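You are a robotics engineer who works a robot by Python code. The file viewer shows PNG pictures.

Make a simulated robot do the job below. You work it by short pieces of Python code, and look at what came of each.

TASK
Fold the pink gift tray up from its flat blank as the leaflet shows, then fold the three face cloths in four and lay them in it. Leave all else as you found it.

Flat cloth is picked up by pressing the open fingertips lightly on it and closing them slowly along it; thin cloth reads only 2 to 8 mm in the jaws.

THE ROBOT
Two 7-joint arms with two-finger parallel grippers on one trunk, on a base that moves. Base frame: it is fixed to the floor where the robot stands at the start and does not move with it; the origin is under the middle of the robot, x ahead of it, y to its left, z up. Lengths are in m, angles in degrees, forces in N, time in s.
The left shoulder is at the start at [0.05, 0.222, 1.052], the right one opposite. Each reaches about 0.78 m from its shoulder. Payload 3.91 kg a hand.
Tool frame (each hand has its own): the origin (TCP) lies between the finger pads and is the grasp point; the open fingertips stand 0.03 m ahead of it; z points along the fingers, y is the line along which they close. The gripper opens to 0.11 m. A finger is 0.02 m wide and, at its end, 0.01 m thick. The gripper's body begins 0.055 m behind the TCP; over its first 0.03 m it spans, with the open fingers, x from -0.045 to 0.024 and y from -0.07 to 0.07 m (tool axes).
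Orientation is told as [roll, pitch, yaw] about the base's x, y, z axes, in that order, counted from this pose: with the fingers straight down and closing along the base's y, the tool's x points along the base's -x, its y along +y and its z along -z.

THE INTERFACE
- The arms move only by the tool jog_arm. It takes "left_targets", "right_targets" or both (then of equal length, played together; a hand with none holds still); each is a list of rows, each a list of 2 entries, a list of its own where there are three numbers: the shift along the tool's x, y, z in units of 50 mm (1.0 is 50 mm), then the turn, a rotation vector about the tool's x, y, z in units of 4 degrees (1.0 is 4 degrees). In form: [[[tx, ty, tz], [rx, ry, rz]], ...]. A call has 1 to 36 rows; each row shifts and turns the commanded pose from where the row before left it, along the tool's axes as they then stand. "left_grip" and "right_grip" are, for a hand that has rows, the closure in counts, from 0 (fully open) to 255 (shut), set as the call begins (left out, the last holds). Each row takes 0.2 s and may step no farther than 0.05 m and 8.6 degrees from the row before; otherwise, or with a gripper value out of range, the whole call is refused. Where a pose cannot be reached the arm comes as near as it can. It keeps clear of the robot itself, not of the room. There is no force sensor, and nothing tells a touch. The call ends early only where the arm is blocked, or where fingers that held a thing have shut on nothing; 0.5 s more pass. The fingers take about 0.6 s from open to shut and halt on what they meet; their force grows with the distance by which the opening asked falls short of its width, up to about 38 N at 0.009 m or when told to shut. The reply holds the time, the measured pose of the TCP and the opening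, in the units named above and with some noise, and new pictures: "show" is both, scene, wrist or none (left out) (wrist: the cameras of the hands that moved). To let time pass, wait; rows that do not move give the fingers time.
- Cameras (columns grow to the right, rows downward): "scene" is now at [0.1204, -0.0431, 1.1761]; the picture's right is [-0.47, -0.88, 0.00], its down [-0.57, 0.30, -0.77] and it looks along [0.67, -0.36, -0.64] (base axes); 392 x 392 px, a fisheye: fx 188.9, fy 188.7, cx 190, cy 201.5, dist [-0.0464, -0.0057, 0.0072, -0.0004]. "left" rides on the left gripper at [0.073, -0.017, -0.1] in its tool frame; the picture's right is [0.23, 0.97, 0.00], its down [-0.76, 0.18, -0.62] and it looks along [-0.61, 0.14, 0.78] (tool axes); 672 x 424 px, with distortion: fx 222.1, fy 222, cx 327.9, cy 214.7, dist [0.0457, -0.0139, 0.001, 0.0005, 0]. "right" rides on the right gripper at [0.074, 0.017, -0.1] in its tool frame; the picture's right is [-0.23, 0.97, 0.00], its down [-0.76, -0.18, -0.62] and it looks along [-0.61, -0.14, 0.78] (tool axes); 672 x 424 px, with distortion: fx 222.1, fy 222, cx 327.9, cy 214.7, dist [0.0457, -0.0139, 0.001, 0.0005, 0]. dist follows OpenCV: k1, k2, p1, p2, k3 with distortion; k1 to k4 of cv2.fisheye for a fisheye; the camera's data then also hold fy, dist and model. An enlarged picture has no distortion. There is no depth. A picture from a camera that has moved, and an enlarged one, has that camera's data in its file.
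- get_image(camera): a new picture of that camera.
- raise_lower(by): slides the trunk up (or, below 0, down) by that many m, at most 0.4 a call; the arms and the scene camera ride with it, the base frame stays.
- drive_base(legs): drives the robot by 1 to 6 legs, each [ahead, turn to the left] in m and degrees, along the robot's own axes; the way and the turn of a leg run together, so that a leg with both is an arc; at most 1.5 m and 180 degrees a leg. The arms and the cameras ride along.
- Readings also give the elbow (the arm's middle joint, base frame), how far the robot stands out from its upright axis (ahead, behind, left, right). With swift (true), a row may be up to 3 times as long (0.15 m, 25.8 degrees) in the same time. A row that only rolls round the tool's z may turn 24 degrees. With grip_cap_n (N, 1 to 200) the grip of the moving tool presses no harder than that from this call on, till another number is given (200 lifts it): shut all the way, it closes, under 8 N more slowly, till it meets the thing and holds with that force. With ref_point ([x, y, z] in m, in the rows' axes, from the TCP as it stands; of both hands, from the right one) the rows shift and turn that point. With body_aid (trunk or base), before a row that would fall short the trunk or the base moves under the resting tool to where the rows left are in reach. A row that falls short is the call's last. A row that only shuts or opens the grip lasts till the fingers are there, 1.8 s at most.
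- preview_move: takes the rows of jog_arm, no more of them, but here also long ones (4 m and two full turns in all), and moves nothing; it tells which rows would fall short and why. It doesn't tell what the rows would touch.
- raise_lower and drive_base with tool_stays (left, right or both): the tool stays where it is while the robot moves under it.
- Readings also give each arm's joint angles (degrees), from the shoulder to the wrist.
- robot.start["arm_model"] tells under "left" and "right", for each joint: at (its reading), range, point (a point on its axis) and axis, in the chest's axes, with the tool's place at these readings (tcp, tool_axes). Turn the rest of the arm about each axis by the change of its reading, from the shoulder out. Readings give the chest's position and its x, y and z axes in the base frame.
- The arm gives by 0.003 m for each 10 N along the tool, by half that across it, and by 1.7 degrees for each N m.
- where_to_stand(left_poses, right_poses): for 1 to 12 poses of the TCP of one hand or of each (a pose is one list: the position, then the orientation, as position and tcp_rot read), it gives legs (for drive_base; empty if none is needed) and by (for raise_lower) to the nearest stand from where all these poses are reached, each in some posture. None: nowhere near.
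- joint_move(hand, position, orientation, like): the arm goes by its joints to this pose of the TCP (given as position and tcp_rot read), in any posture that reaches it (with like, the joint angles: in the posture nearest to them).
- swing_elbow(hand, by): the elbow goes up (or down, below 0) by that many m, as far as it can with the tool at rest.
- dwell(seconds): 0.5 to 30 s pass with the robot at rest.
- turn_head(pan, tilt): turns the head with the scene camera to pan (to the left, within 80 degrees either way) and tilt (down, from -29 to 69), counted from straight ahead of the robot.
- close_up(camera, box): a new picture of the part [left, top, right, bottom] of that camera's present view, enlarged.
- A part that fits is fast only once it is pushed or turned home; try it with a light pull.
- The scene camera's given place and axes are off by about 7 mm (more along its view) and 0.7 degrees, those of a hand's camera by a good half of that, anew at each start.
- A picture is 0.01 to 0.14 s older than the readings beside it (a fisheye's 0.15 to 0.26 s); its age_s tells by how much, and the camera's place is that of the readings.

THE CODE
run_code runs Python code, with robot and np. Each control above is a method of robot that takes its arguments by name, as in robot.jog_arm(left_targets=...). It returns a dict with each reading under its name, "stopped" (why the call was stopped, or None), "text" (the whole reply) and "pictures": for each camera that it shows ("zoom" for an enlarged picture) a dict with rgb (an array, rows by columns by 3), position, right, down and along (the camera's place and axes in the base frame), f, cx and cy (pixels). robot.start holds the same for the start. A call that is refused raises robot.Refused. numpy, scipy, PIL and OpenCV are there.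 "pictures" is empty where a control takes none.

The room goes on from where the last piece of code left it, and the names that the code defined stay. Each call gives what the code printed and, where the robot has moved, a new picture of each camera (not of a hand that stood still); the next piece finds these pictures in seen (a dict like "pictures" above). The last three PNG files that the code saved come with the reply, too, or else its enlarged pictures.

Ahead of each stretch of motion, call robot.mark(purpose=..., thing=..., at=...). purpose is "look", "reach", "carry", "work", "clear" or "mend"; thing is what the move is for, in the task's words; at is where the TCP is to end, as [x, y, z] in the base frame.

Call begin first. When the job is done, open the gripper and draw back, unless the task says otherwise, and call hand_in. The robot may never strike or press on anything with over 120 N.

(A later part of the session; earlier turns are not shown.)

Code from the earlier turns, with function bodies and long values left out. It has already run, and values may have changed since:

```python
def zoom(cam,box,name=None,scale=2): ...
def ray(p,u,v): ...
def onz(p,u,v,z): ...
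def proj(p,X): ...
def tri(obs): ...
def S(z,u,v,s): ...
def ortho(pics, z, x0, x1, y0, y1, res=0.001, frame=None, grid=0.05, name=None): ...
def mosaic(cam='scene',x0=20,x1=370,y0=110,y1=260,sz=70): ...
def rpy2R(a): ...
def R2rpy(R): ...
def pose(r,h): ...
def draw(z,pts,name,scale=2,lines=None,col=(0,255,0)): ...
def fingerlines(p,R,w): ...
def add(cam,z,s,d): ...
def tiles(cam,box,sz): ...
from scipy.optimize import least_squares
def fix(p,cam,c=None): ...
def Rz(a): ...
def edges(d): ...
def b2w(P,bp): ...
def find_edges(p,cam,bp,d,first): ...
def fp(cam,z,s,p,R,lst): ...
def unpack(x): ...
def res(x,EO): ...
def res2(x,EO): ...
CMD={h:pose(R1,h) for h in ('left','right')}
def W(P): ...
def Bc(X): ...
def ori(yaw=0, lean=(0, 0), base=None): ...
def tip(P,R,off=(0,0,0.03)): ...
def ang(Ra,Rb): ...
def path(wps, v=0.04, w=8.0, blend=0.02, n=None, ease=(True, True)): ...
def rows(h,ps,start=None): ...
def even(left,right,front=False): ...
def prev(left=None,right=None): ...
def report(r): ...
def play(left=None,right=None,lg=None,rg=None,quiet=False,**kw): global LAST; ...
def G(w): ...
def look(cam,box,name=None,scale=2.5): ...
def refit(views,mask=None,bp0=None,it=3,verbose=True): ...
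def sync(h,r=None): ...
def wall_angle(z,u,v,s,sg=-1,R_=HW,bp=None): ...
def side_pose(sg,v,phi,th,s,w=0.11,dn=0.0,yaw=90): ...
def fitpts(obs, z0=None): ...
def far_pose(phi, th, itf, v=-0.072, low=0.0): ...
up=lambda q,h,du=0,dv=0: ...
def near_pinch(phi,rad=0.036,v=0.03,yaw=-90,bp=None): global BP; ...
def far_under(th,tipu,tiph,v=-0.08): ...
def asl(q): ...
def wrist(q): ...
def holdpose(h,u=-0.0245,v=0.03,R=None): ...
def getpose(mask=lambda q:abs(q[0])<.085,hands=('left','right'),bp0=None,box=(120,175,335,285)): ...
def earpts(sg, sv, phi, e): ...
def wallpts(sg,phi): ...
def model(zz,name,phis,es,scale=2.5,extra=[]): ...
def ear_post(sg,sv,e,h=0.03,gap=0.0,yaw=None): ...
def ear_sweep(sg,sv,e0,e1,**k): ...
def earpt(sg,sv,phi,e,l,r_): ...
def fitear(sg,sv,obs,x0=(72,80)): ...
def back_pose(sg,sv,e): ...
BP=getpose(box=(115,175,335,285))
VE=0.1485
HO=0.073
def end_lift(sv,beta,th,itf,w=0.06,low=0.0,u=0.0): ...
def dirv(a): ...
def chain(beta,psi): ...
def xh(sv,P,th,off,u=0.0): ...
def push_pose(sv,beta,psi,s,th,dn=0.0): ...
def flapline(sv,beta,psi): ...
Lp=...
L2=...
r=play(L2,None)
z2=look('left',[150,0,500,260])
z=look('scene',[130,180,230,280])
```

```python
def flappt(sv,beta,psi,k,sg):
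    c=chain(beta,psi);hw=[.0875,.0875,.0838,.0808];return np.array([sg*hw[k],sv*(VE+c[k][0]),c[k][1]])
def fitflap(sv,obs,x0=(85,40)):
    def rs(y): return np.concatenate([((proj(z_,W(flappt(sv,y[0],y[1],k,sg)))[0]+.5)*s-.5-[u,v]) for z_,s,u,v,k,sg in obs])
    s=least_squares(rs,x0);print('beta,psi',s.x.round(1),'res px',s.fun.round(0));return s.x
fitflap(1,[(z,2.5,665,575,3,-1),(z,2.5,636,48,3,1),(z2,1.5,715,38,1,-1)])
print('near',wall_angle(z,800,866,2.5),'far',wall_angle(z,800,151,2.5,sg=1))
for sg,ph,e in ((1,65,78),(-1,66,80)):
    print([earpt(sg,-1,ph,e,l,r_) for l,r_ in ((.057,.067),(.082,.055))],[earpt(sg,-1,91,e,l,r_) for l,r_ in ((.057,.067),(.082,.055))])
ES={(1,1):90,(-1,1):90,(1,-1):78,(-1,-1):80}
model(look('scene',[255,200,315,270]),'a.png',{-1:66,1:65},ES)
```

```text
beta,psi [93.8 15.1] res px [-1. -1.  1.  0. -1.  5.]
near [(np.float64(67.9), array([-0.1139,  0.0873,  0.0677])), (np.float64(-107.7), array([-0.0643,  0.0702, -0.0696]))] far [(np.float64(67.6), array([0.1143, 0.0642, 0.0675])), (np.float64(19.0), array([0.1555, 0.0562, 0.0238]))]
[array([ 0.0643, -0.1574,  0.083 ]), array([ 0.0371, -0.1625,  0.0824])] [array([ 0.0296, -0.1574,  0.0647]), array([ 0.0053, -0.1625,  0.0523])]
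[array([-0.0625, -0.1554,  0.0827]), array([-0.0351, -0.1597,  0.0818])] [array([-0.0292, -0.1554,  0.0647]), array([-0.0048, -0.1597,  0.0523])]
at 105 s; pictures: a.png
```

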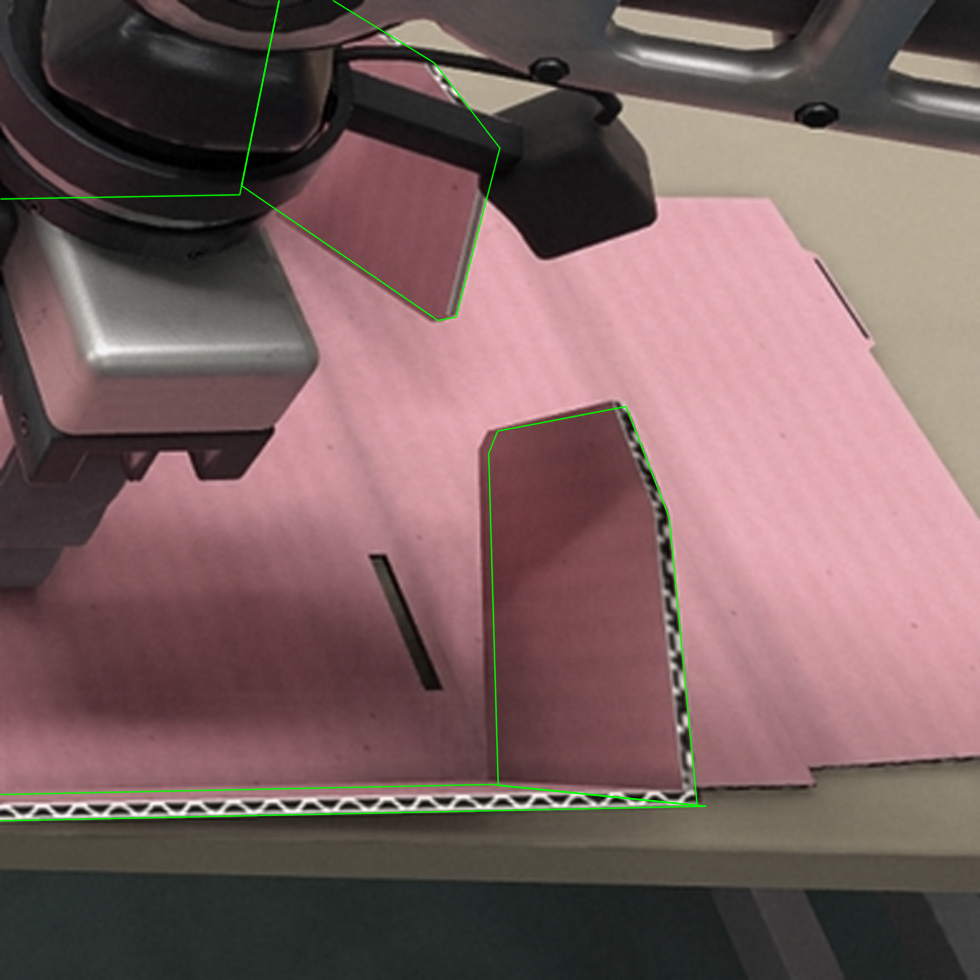

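```python
Lp=[push_pose(1,b,p,0.038,40) for b,p in ((88,13),(78,11),(67,8),(59,6),(56,5))]
robot.mark(purpose='work',thing='pink gift tray: ease the left end wall while the right hand changes its hold',at=Lp[-1][0].tolist())
r=play(Lp,None,quiet=True)
Rv=ori(90);CMD['right']=(CMD['right'][0]+Rz(BP[3])@np.array([.0012,0,0]),CMD['right'][1])
Rp=path([CMD['right'],tip((0.001,-0.06,0.05),Rv),tip((0,-0.11,0.103),Rv),tip((0,-0.157,0.103),Rv),tip((0,-0.157,0.087),Rv)],v=0.03,blend=0.008)+[tip((0,-0.157,0.0835),Rv),tip((0,-0.157,0.081),Rv)]
robot.mark(purpose='reach',thing='pink gift tray: tops of the right ears',at=Rp[-1][0].tolist())
r=play(None,Rp,rg=G(0.095))
z2=look('right',[150,60,520,280],'b.png',1.5)
z=look('scene',[255,190,335,270]);model(z,'a.png',{-1:67,1:67},ES)
```

```text
left tcpB [0.0007 0.2369 0.1106] err [ 0.7415 -0.0741  0.9304] rot [ 0.2 -0.  -0.3] w 0.0 q [61.7, 50.9, -73.0, 113.8, 96.2, -59.6, 49.8]
right tcpB [ 0.0002 -0.157   0.1122] err [0.2469 0.0144 1.2   ] rot [ 0.  -0.2  0. ] w 0.0942 q [71.2, 75.0, -77.6, 120.8, 82.8, -87.4, -40.9]
t 108.9 chest z 1.1469 stopped None
at 109 s; pictures: scene, right, left, b.png, a.png
```

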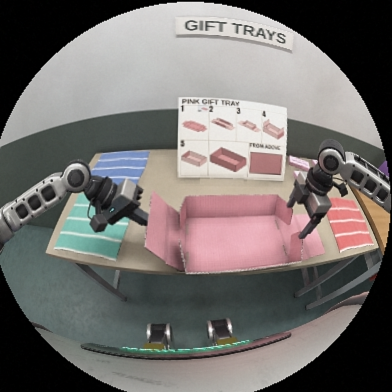

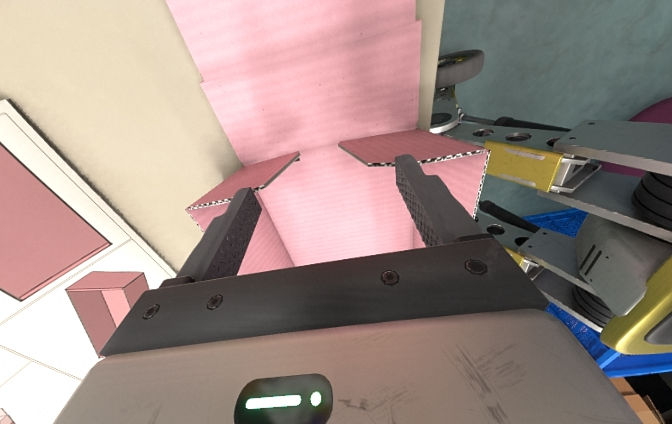

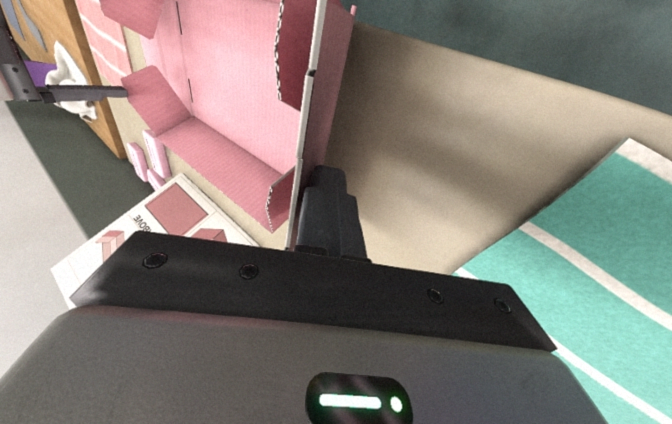

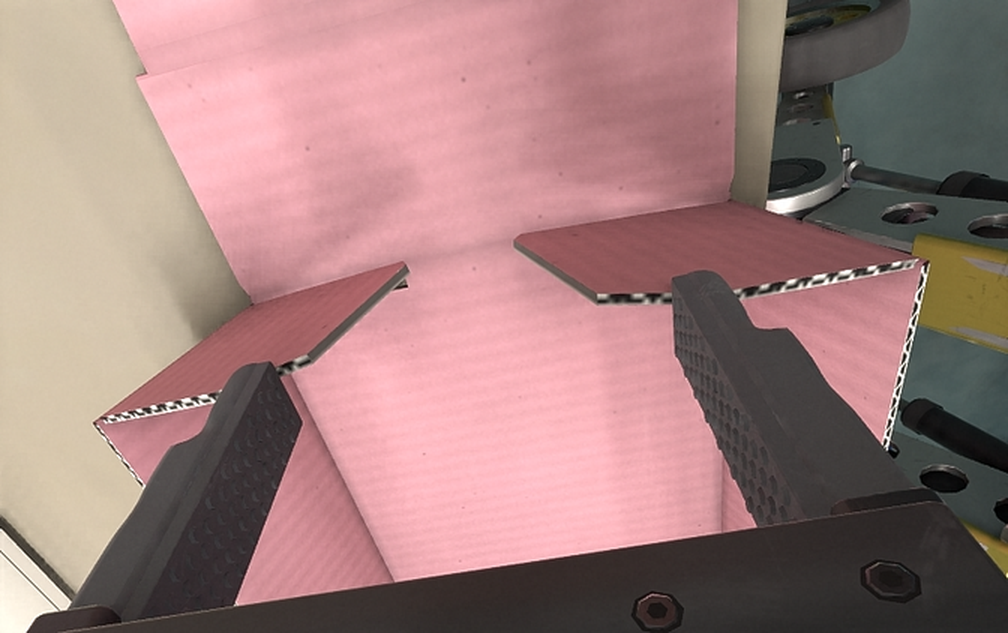

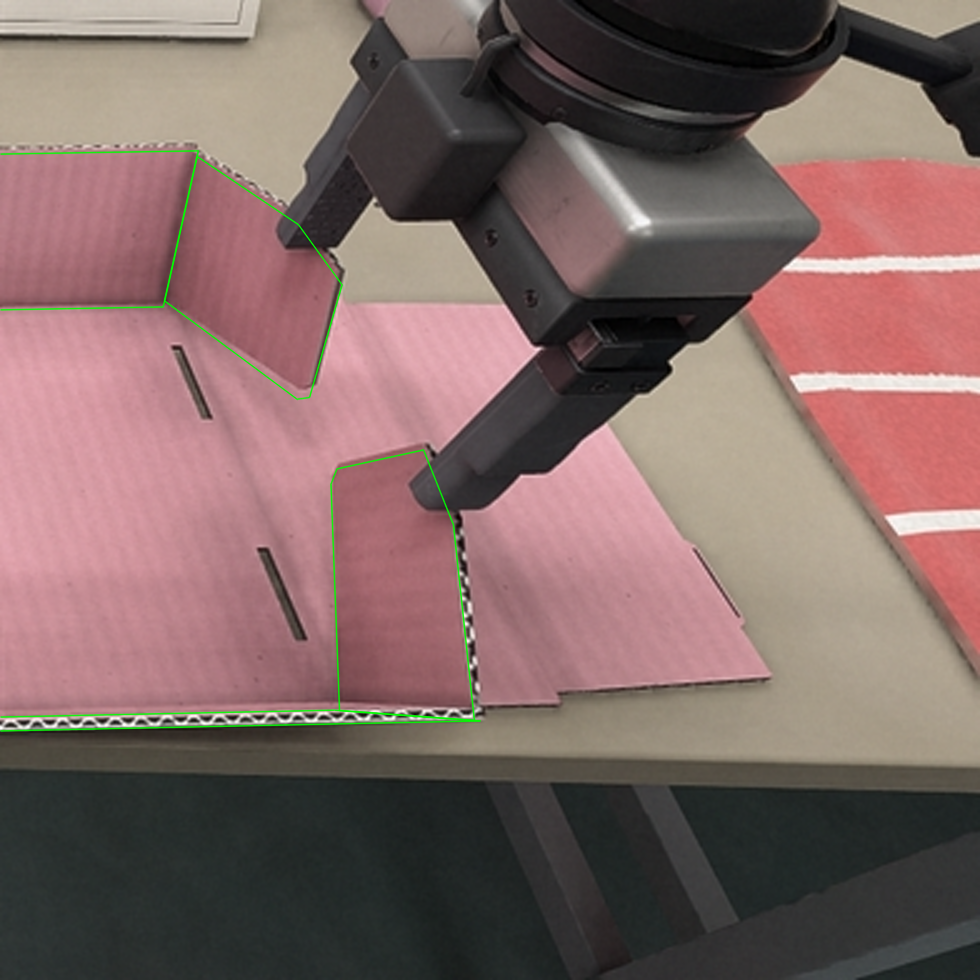

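```python
hw_=lambda w: float(np.interp(w,[0.027,0.048,0.066,0.095],[0.0612,0.0706,0.0767,0.0834]))
robot.mark(purpose='work',thing='pink gift tray: press the right ears down to pull the long walls upright',at=tip((0,-0.157,0.06),Rv)[0].tolist())
Rp=[tip((0,-0.157,h),Rv) for h in np.linspace(0.0802,0.0725,11)]
r=play(None,Rp,rg=255,grip_cap_n=7)
w=r['right_gripper_width'];err=(pose(r,'right')[0]-CMD['right'][0])[2]
if w<0.075 and err<0.006:
    n=int(np.clip((w-0.036)/0.014/0.2-2.5,2,12))
    Rp=[tip((0,-0.157,h),Rv) for h in np.linspace(0.0715,0.0625,n)]
    r=play(None,Rp);w=r['right_gripper_width']
r=play(None,[CMD['right']],rg=G(w),grip_cap_n=200)
z2=look('right',[150,60,520,280],'b.png',1.5)
z=look('scene',[120,190,335,290]);model(z,'a.png',{-1:88,1:88},ES)
```

```text
left tcpB [0.001  0.2368 0.1103] err [ 0.9553 -0.1396  0.6304] rot [ 0.2 -0.  -0.3] w 0.0 q [61.7, 50.9, -73.0, 113.8, 96.2, -59.6, 49.8]
right tcpB [-0.0012 -0.1563  0.1026] err [-1.184   0.6871  0.1   ] rot [-0.2 -0.2 -0.1] w 0.0003 q [70.0, 74.8, -78.1, 121.0, 81.4, -86.3, -40.4]
t 116.8 chest z 1.1468 stopped None
left tcpB [0.0011 0.2368 0.1103] err [ 1.0705 -0.2217  0.6304] rot [ 0.2 -0.  -0.3] w 0.0 q [61.7, 50.9, -73.0, 113.8, 96.2, -59.6, 49.8]
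right tcpB [-0.0012 -0.1564  0.0926] err [-1.1675  0.5885  0.1   ] rot [-0.2 -0.1 -0.1] w 0.0003 q [68.8, 74.5, -78.8, 120.6, 80.2, -84.9, -40.4]
t 117.6 chest z 1.1468 stopped None
left tcpB [0.0011 0.2368 0.1103] err [ 1.0705 -0.2217  0.6304] rot [ 0.2 -0.  -0.3] w 0.0 q [61.7, 50.9, -73.0, 113.8, 96.2, -59.6, 49.8]
right tcpB [-0.0011 -0.1564  0.0926] err [-1.0689  0.605   0.1   ] rot [-0.2 -0.2 -0.1] w 0.0003 q [68.8, 74.5, -78.8, 120.6, 80.2, -84.9, -40.4]
t 117.8 chest z 1.1468 stopped None
at 118 s; pictures: scene, right, b.png, a.png
```

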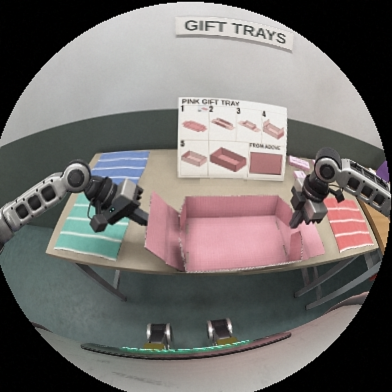

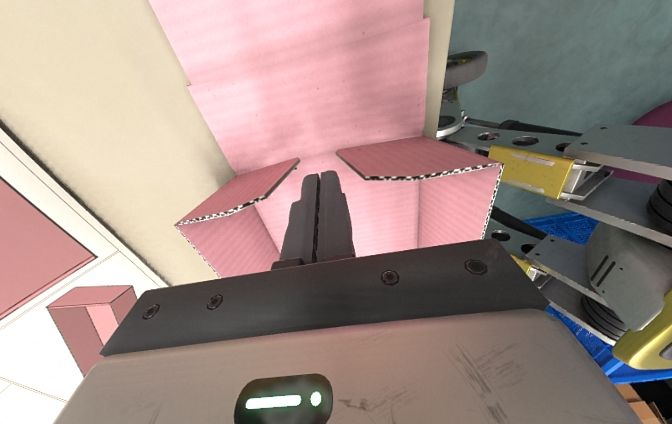

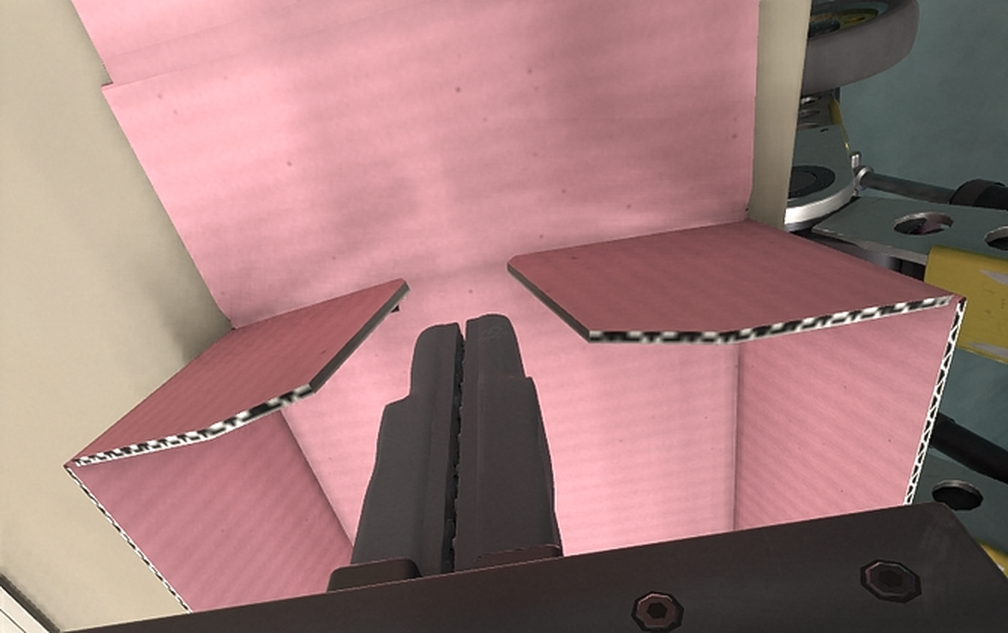

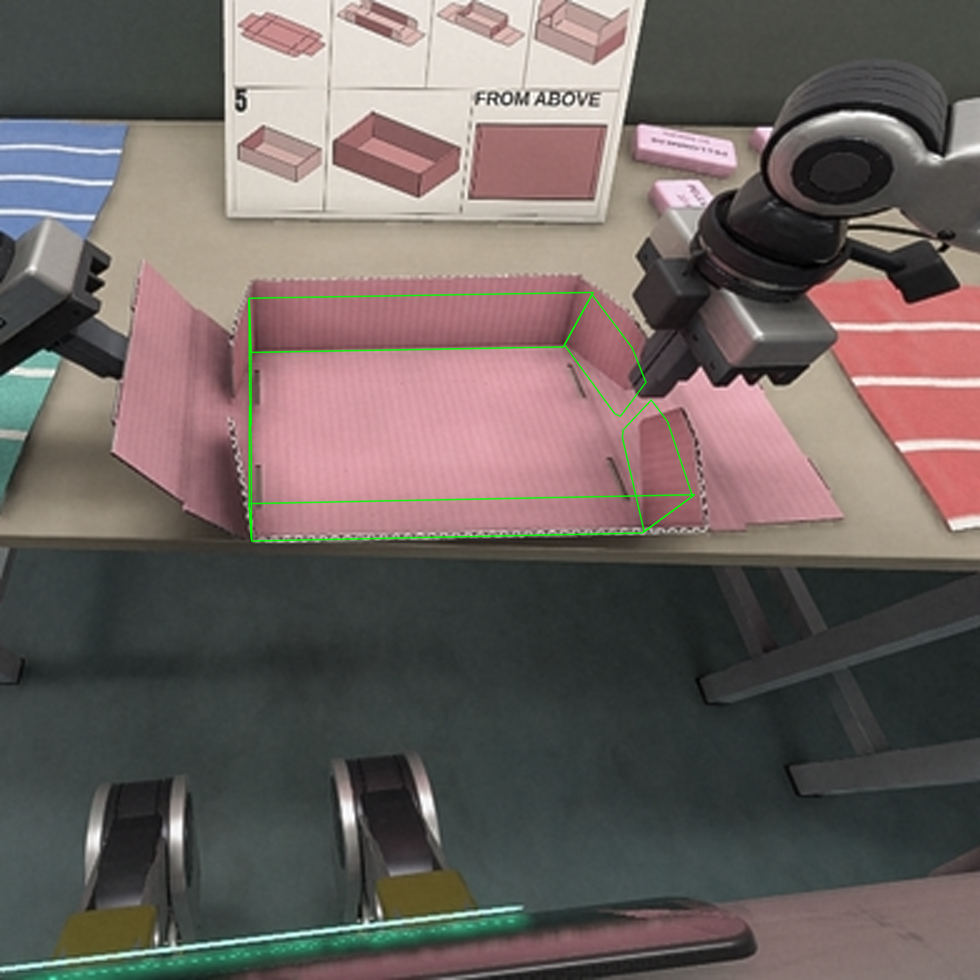

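```python
robot.mark(purpose='mend',thing='pink gift tray: tops of the right ears again',at=tip((0,-0.157,0.078),Rv)[0].tolist())
CMD['right']=(CMD['right'][0]+Rz(BP[3])@np.array([-.0005,0.0005,0]),CMD['right'][1])
r=play(None,[tip((0,-0.157,0.08),Rv),tip((0,-0.157,0.091),Rv)],quiet=True)
r=play(None,[tip((0,-0.157,h),Rv) for h in (0.089,0.085,0.081,0.078)],rg=G(0.088))
z2=look('right',[150,60,520,280],'b.png',1.5)
z=look('scene',[255,190,335,270]);model(z,'a.png',{-1:73,1:73},ES)
```

```text
left tcpB [0.0009 0.2369 0.1103] err [ 0.9388 -0.041   0.6304] rot [ 0.2 -0.  -0.3] w 0.0 q [61.7, 50.9, -73.1, 113.8, 96.2, -59.6, 49.8]
right tcpB [-0.     -0.1572  0.11  ] err [-0.0159 -0.2324  2.    ] rot [-0.2  0.  -0.1] w 0.0882 q [70.2, 74.8, -76.8, 120.8, 82.4, -87.6, -40.7]
t 119.8 chest z 1.1469 stopped None
at 120 s; pictures: scene, right, b.png, a.png
```

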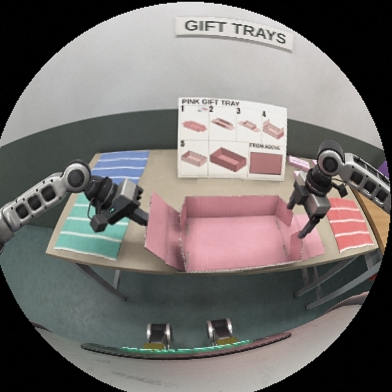

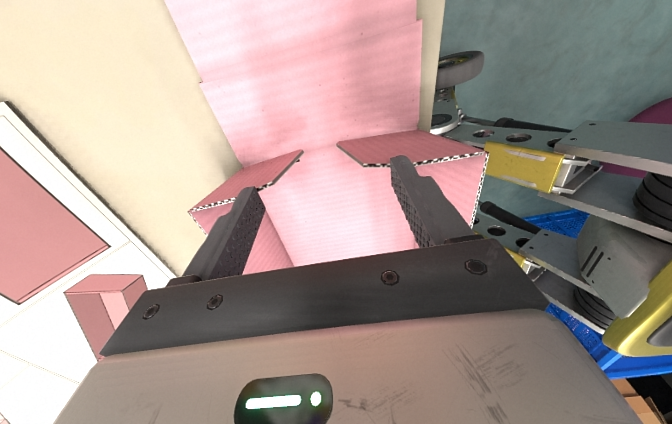

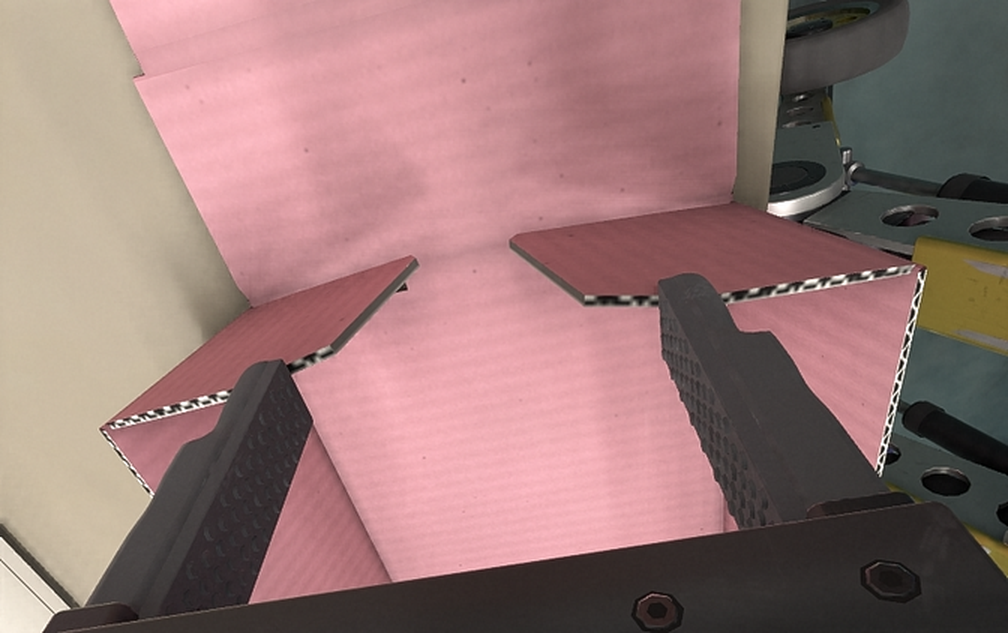

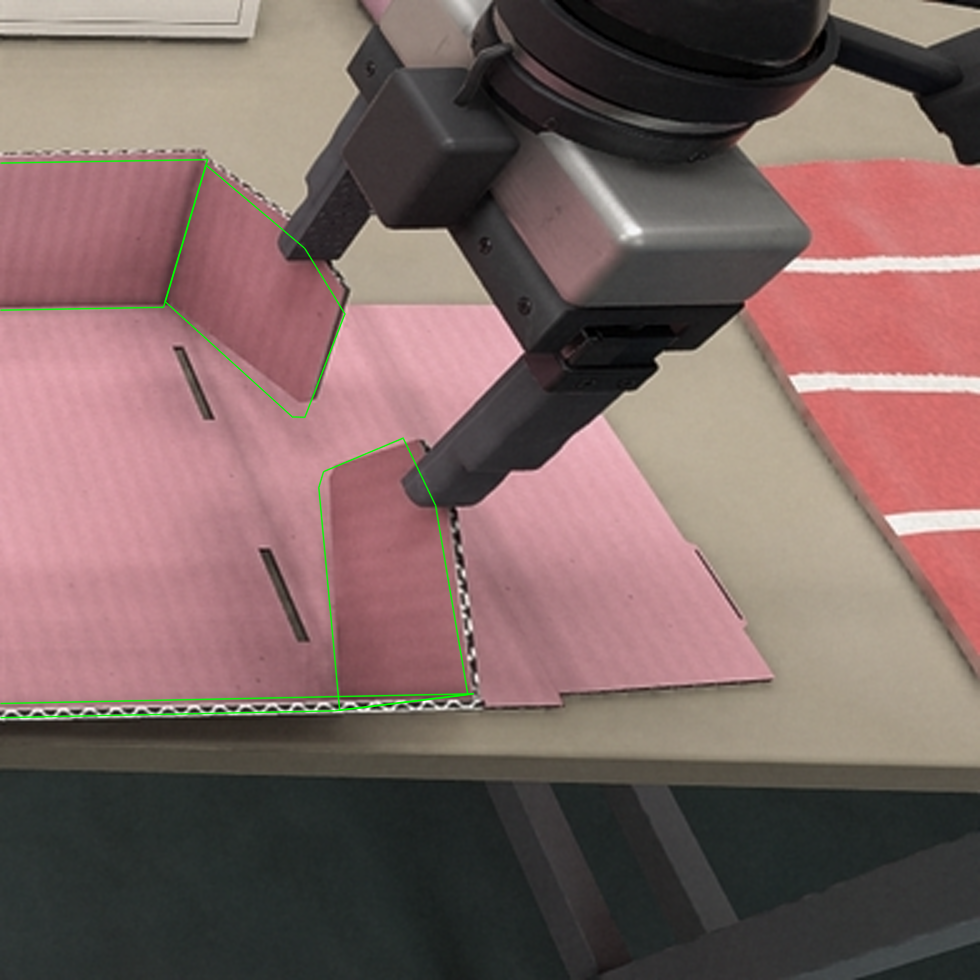

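```python
robot.mark(purpose='work',thing='pink gift tray: press the right ears down to pull the long walls upright',at=tip((0,-0.157,0.057),Rv)[0].tolist())
for w,h in ((0.076,0.073),(0.060,0.0675),(0.045,0.0615),(0.035,0.057)):
    r=play(None,[tip((0,-0.157,h),Rv)],rg=G(w),quiet=True)
    err=(pose(r,'right')[0]-CMD['right'][0])@Rz(BP[3]);print(w,r['right_gripper_width'],err*1000,r['clock'])
    if err[2]>0.009: break
z2=look('right',[150,60,520,280],'b.png',1.5)
z=look('scene',[255,190,335,270]);model(z,'a.png',{-1:88,1:88},ES)
z3=look('scene',[130,190,220,280]);model(z3,'c.png',{-1:88,1:88},ES,extra=flapline(1,56,5))
```

```text
0.076 0.0756 [ 0.2144 -0.3966  4.7   ] 120.6
0.06 0.0588 [-0.2622 -0.5779  5.5   ] 121.3
0.045 0.0435 [ 0.3295 -0.4787  6.5   ] 122.1
0.035 0.033 [-0.065  -0.5448  6.2   ] 122.9
at 123 s; pictures: scene, right, b.png, a.png, c.png
```

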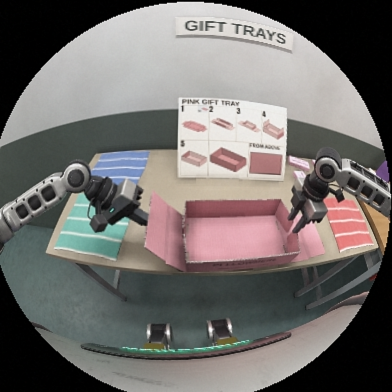

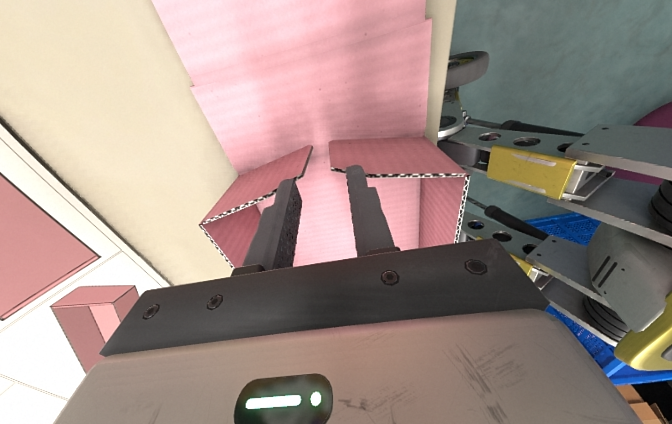

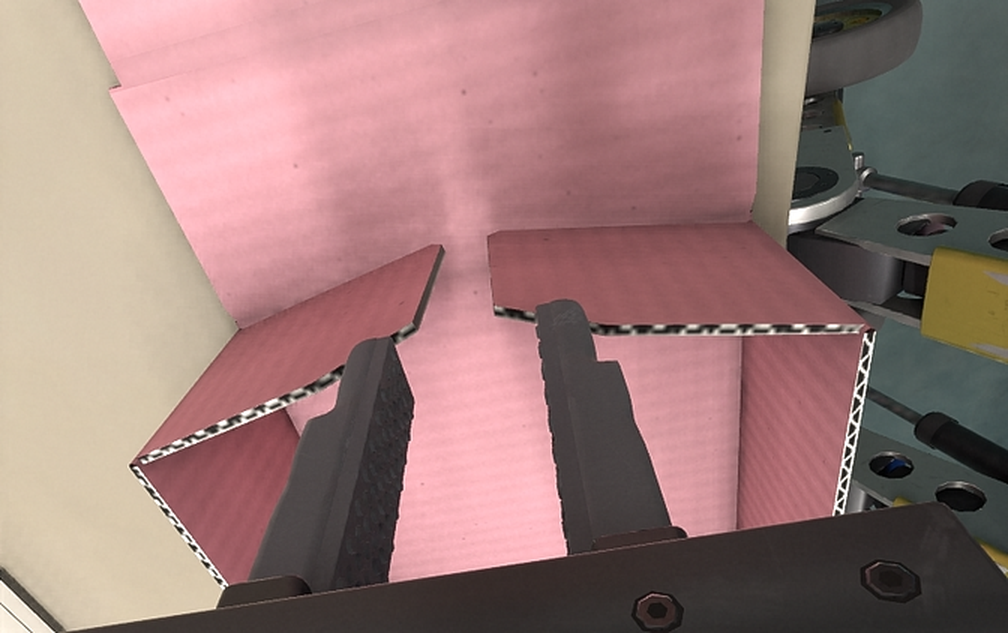

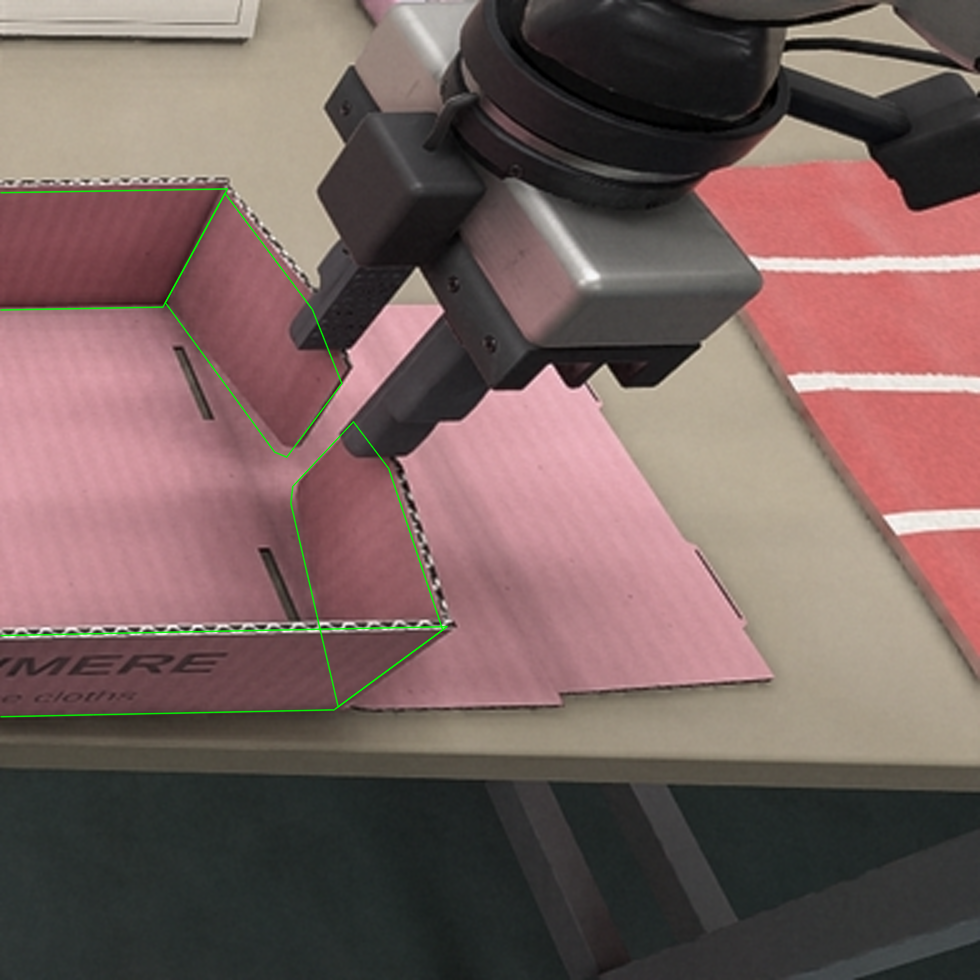

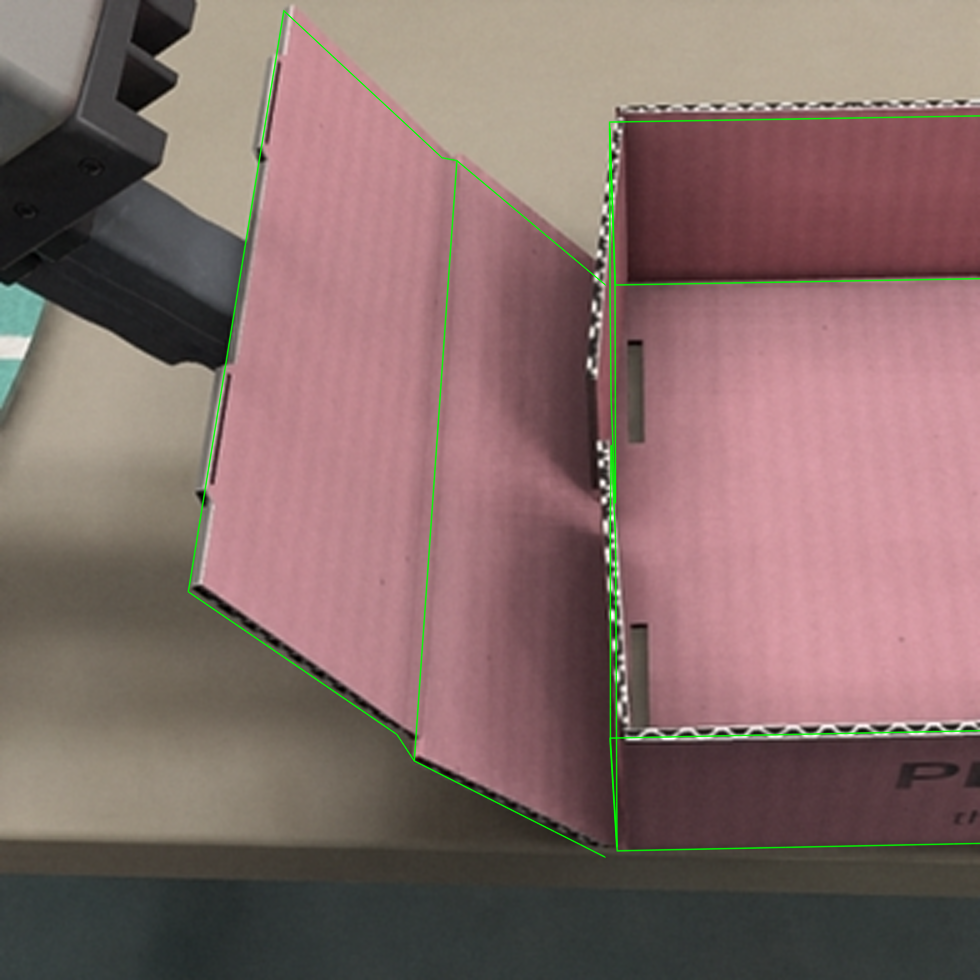

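```python
r=play(None,[tip((0,-0.157,0.0535),Rv)],rg=G(0.029))
z3=look('scene',[130,190,220,280]);z=look('scene',[255,190,335,270]);z2=look('right',[150,60,520,280],'b.png',1.5)
BP=getpose(mask=lambda q:abs(q[0])<.085 and (q[1]<0 or abs(q[1])<.15),hands=('right',))
model(z,'a.png',{-1:90,1:90},ES);model(z3,'c.png',{-1:90,1:90},ES,extra=flapline(1,56,5))
```

```text
left tcpB [0.0004 0.2372 0.1107] err [0.3961 0.1722 1.0304] rot [ 0.1 -0.1 -0.3] w 0.0 q [61.7, 50.9, -73.0, 113.8, 96.2, -59.6, 49.8]
right tcpB [ 0.0004 -0.1574  0.091 ] err [ 0.4116 -0.3636  7.5   ] rot [-0.  -0.2 -0.3] w 0.0273 q [67.6, 74.4, -77.8, 119.9, 80.1, -84.7, -40.9]
t 123.6 chest z 1.1469 stopped None
fit [ 0.5472 -0.2984  0.8032 -9.5338] 94 0.15103031622915739 mm
moved [ 0.0018 -0.0033  0.    ] -0.02
at 124 s; pictures: scene, right, b.png, a.png, c.png
```

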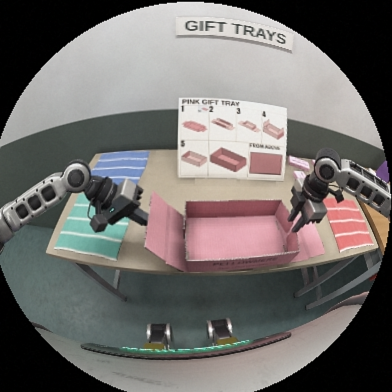

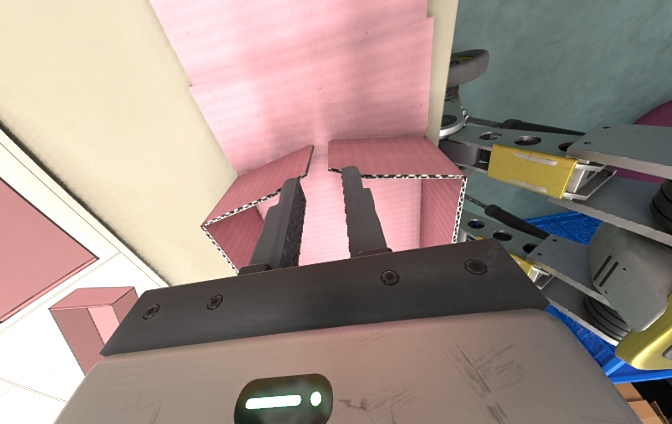

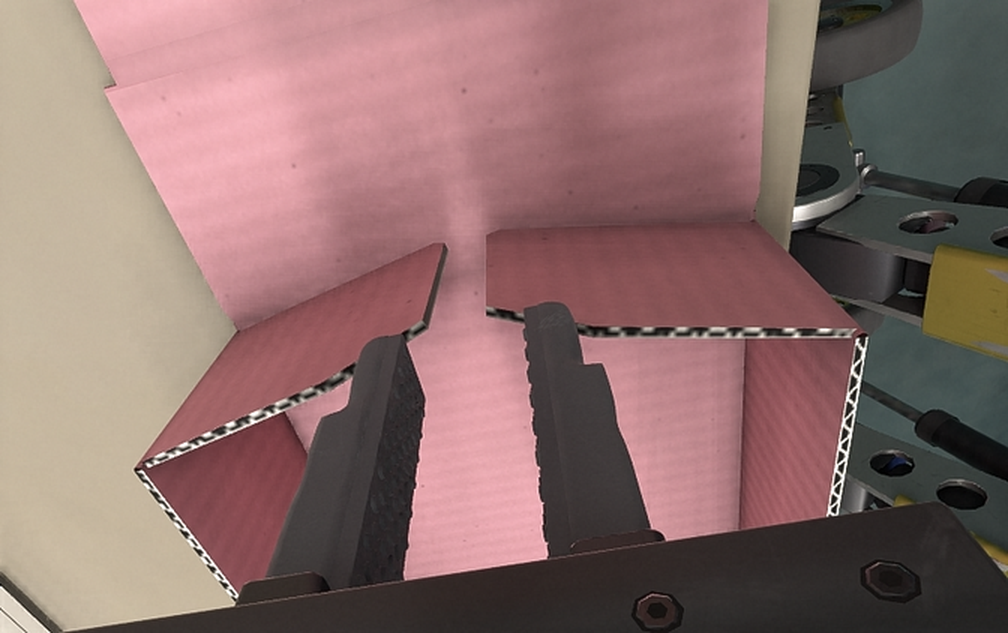

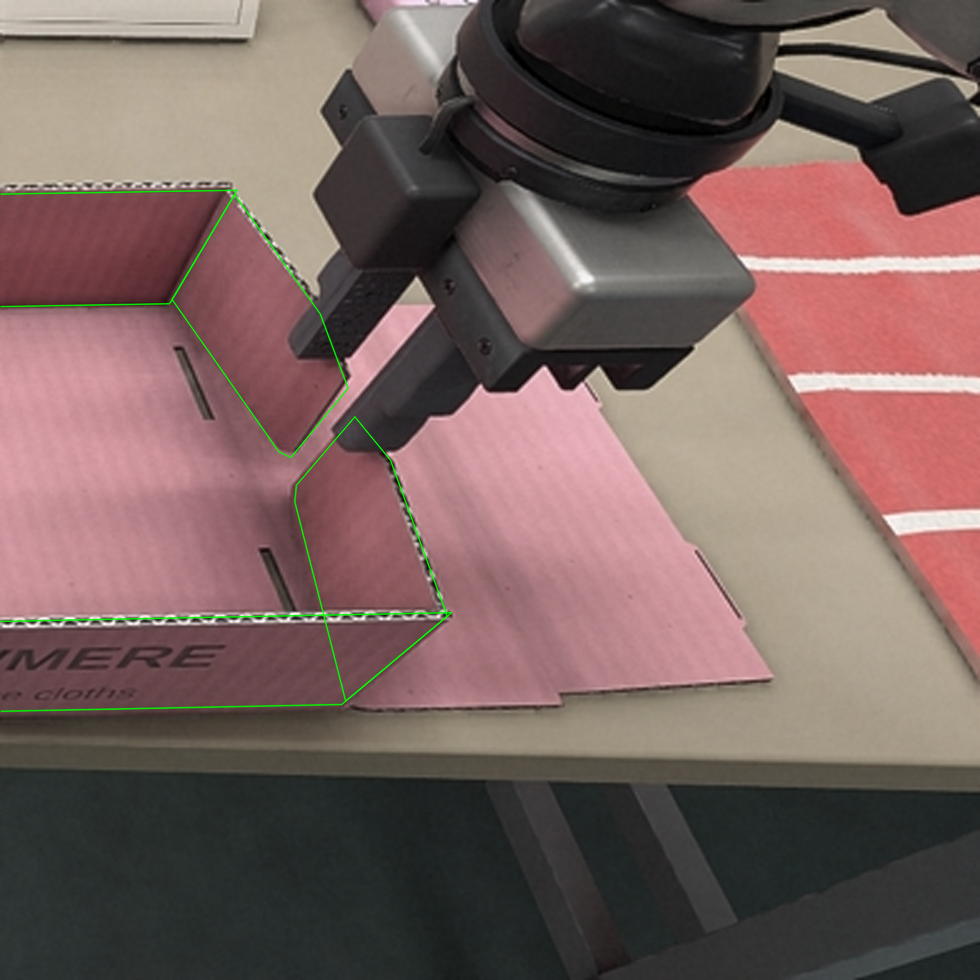

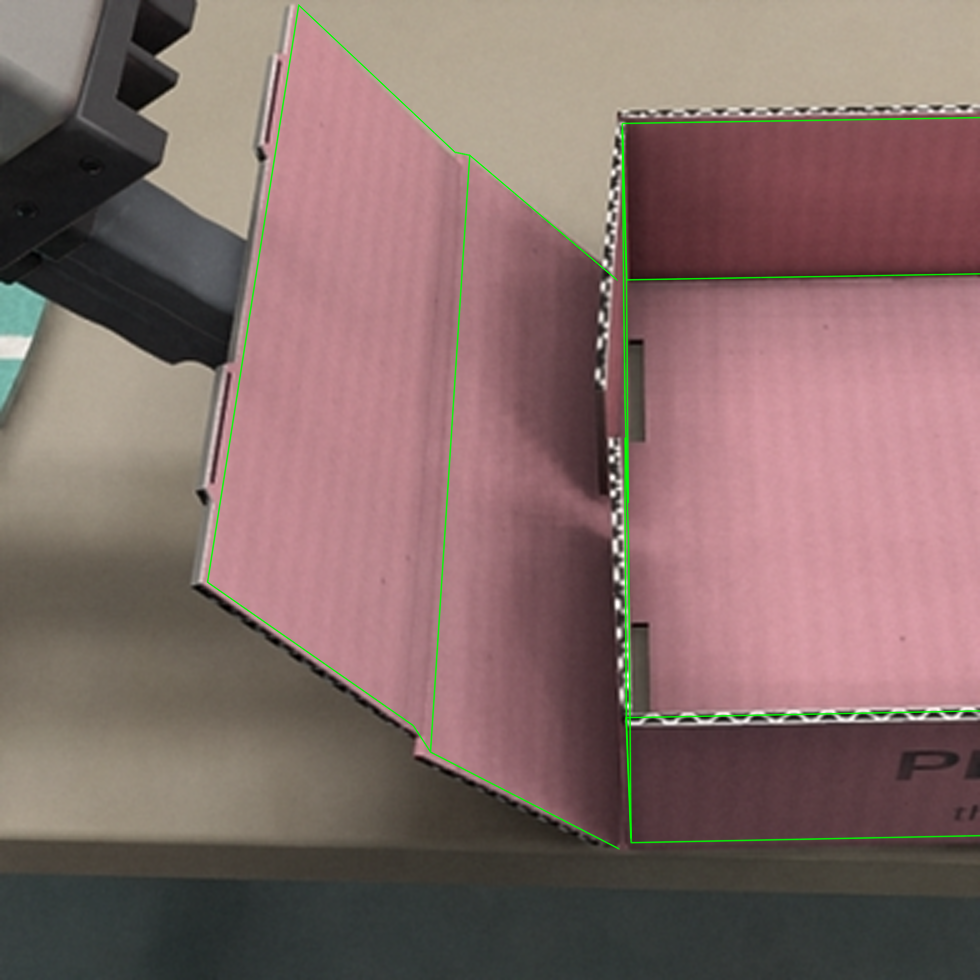

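```python
CMD['left']=(CMD['left'][0]+Rz(BP[3])@np.array([.0004,0,0.0008]),CMD['left'][1])
seq=((57,5,.026,40),(65,7,.016,40),(75,9,.012,40),(84,11,.011,40),(90,15,.012,40),(90.5,25,.016,39),(90.5,36,.02,38),(90.5,47,.024,37),(90.5,56,.027,36))
Lp=[push_pose(1,*a) for a in seq]
robot.mark(purpose='work',thing='pink gift tray: raise the left end wall and roll its inner wall over',at=Lp[-1][0].tolist())
r=play(Lp,None)
z2=look('left',[150,0,500,260]);draw(z2,None,'b.png',1.5,flapline(1,90,56))
z=look('scene',[150,180,240,280]);model(z,'a.png',{-1:90,1:88},ES,extra=flapline(1,90,56))
```

```text
left tcpB [0.0002 0.1332 0.1241] err [ 0.2158 -1.316   2.6694] rot [-0.4 -0.1 -0.2] w 0.0 q [68.7, 31.0, -78.4, 109.8, 84.8, -61.7, 69.8]
right tcpB [-0.0015 -0.1541  0.0909] err [ 0.2145 -0.3966  7.4   ] rot [-0.  -0.3 -0.3] w 0.0273 q [67.6, 74.4, -77.8, 119.9, 80.0, -84.6, -40.8]
t 125.8 chest z 1.1466 stopped None
at 126 s; pictures: scene, left, b.png, a.png
```

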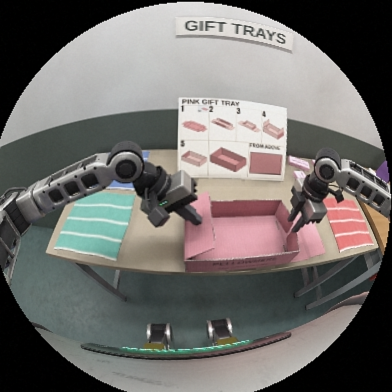

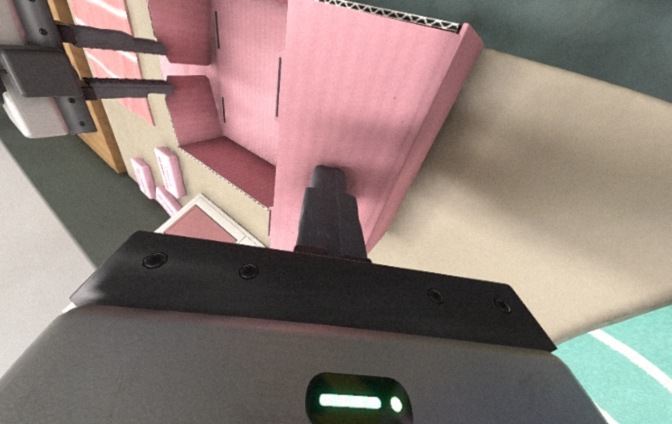

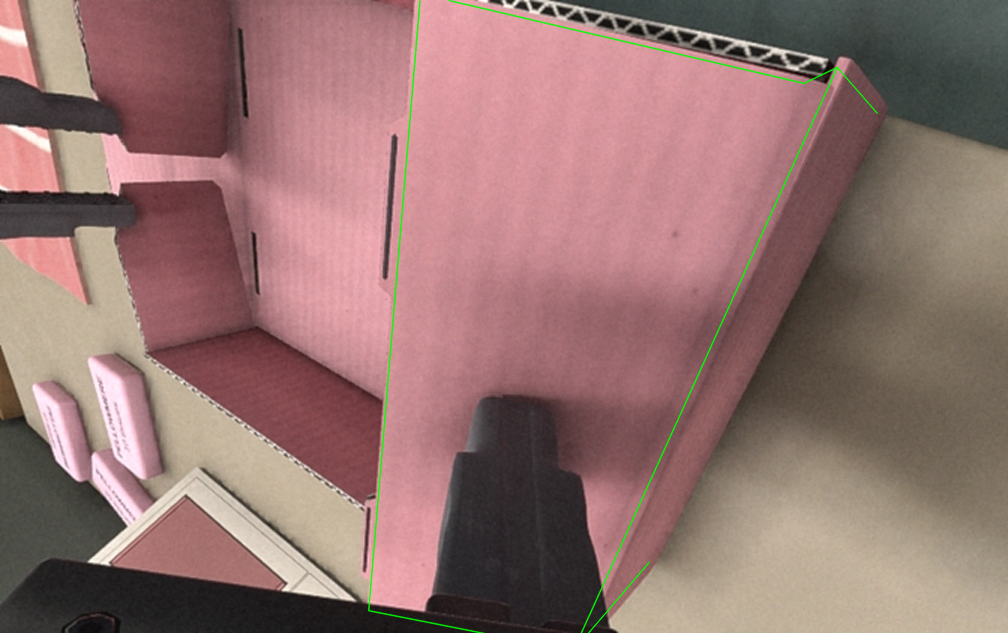

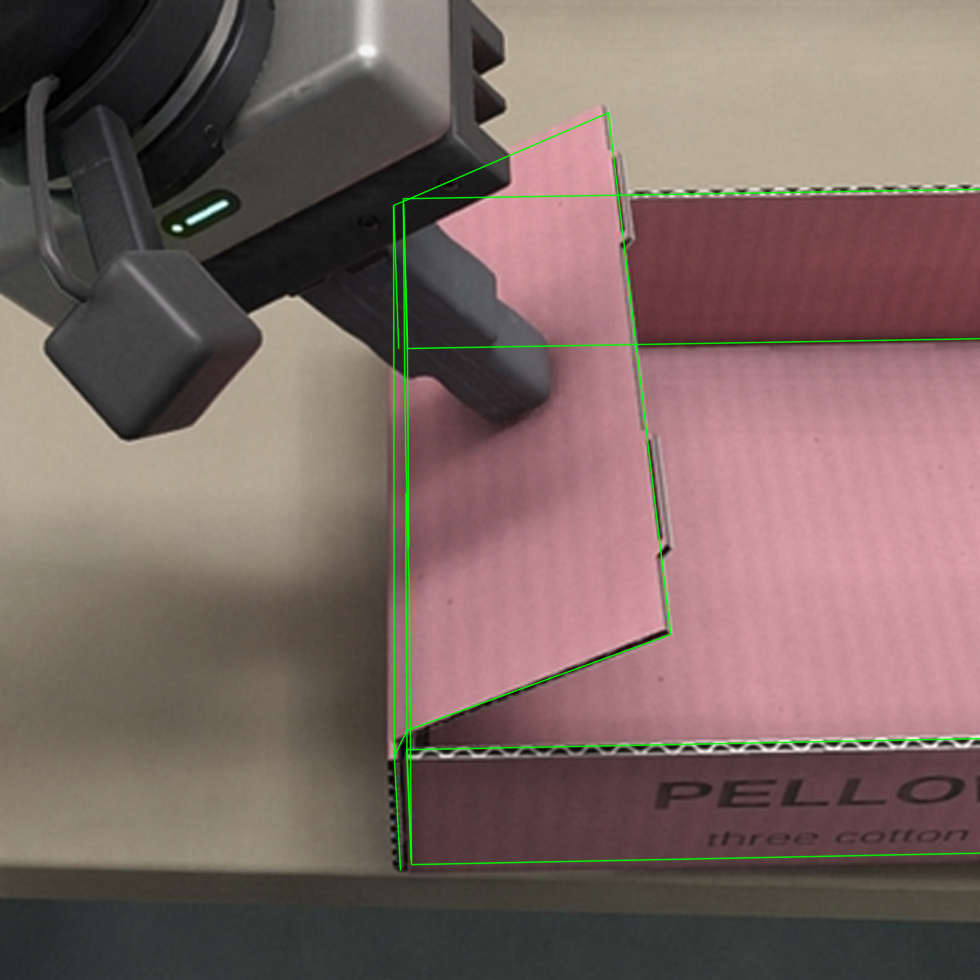

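```python
WO=0.046
def opose(sv,x,h,th,w=WO): return xh(sv,(x,h),th,w/2)
Lp=[opose(1,0.008,0.0722,36),opose(1,0.009,0.068,34)]
r=play(Lp,None,lg=G(WO))
z2=look('left',[150,0,500,260]);draw(z2,None,'b.png',1.5,flapline(1,90,62))
z=look('scene',[150,180,240,280]);model(z,'a.png',{-1:90,1:88},ES,extra=flapline(1,90,62))
```

```text
left tcpB [0.0002 0.1545 0.1103] err [ 0.1727 -0.6642  4.5674] rot [-0.4 -0.1 -0.2] w 0.0459 q [67.8, 33.9, -79.0, 110.5, 84.7, -62.5, 67.6]
right tcpB [-0.0016 -0.1542  0.0908] err [ 0.1324 -0.5117  7.3   ] rot [-0.  -0.4 -0.3] w 0.0273 q [67.6, 74.5, -77.8, 119.9, 80.0, -84.6, -40.8]
t 126.5 chest z 1.1467 stopped None
at 127 s; pictures: scene, left, b.png, a.png
```

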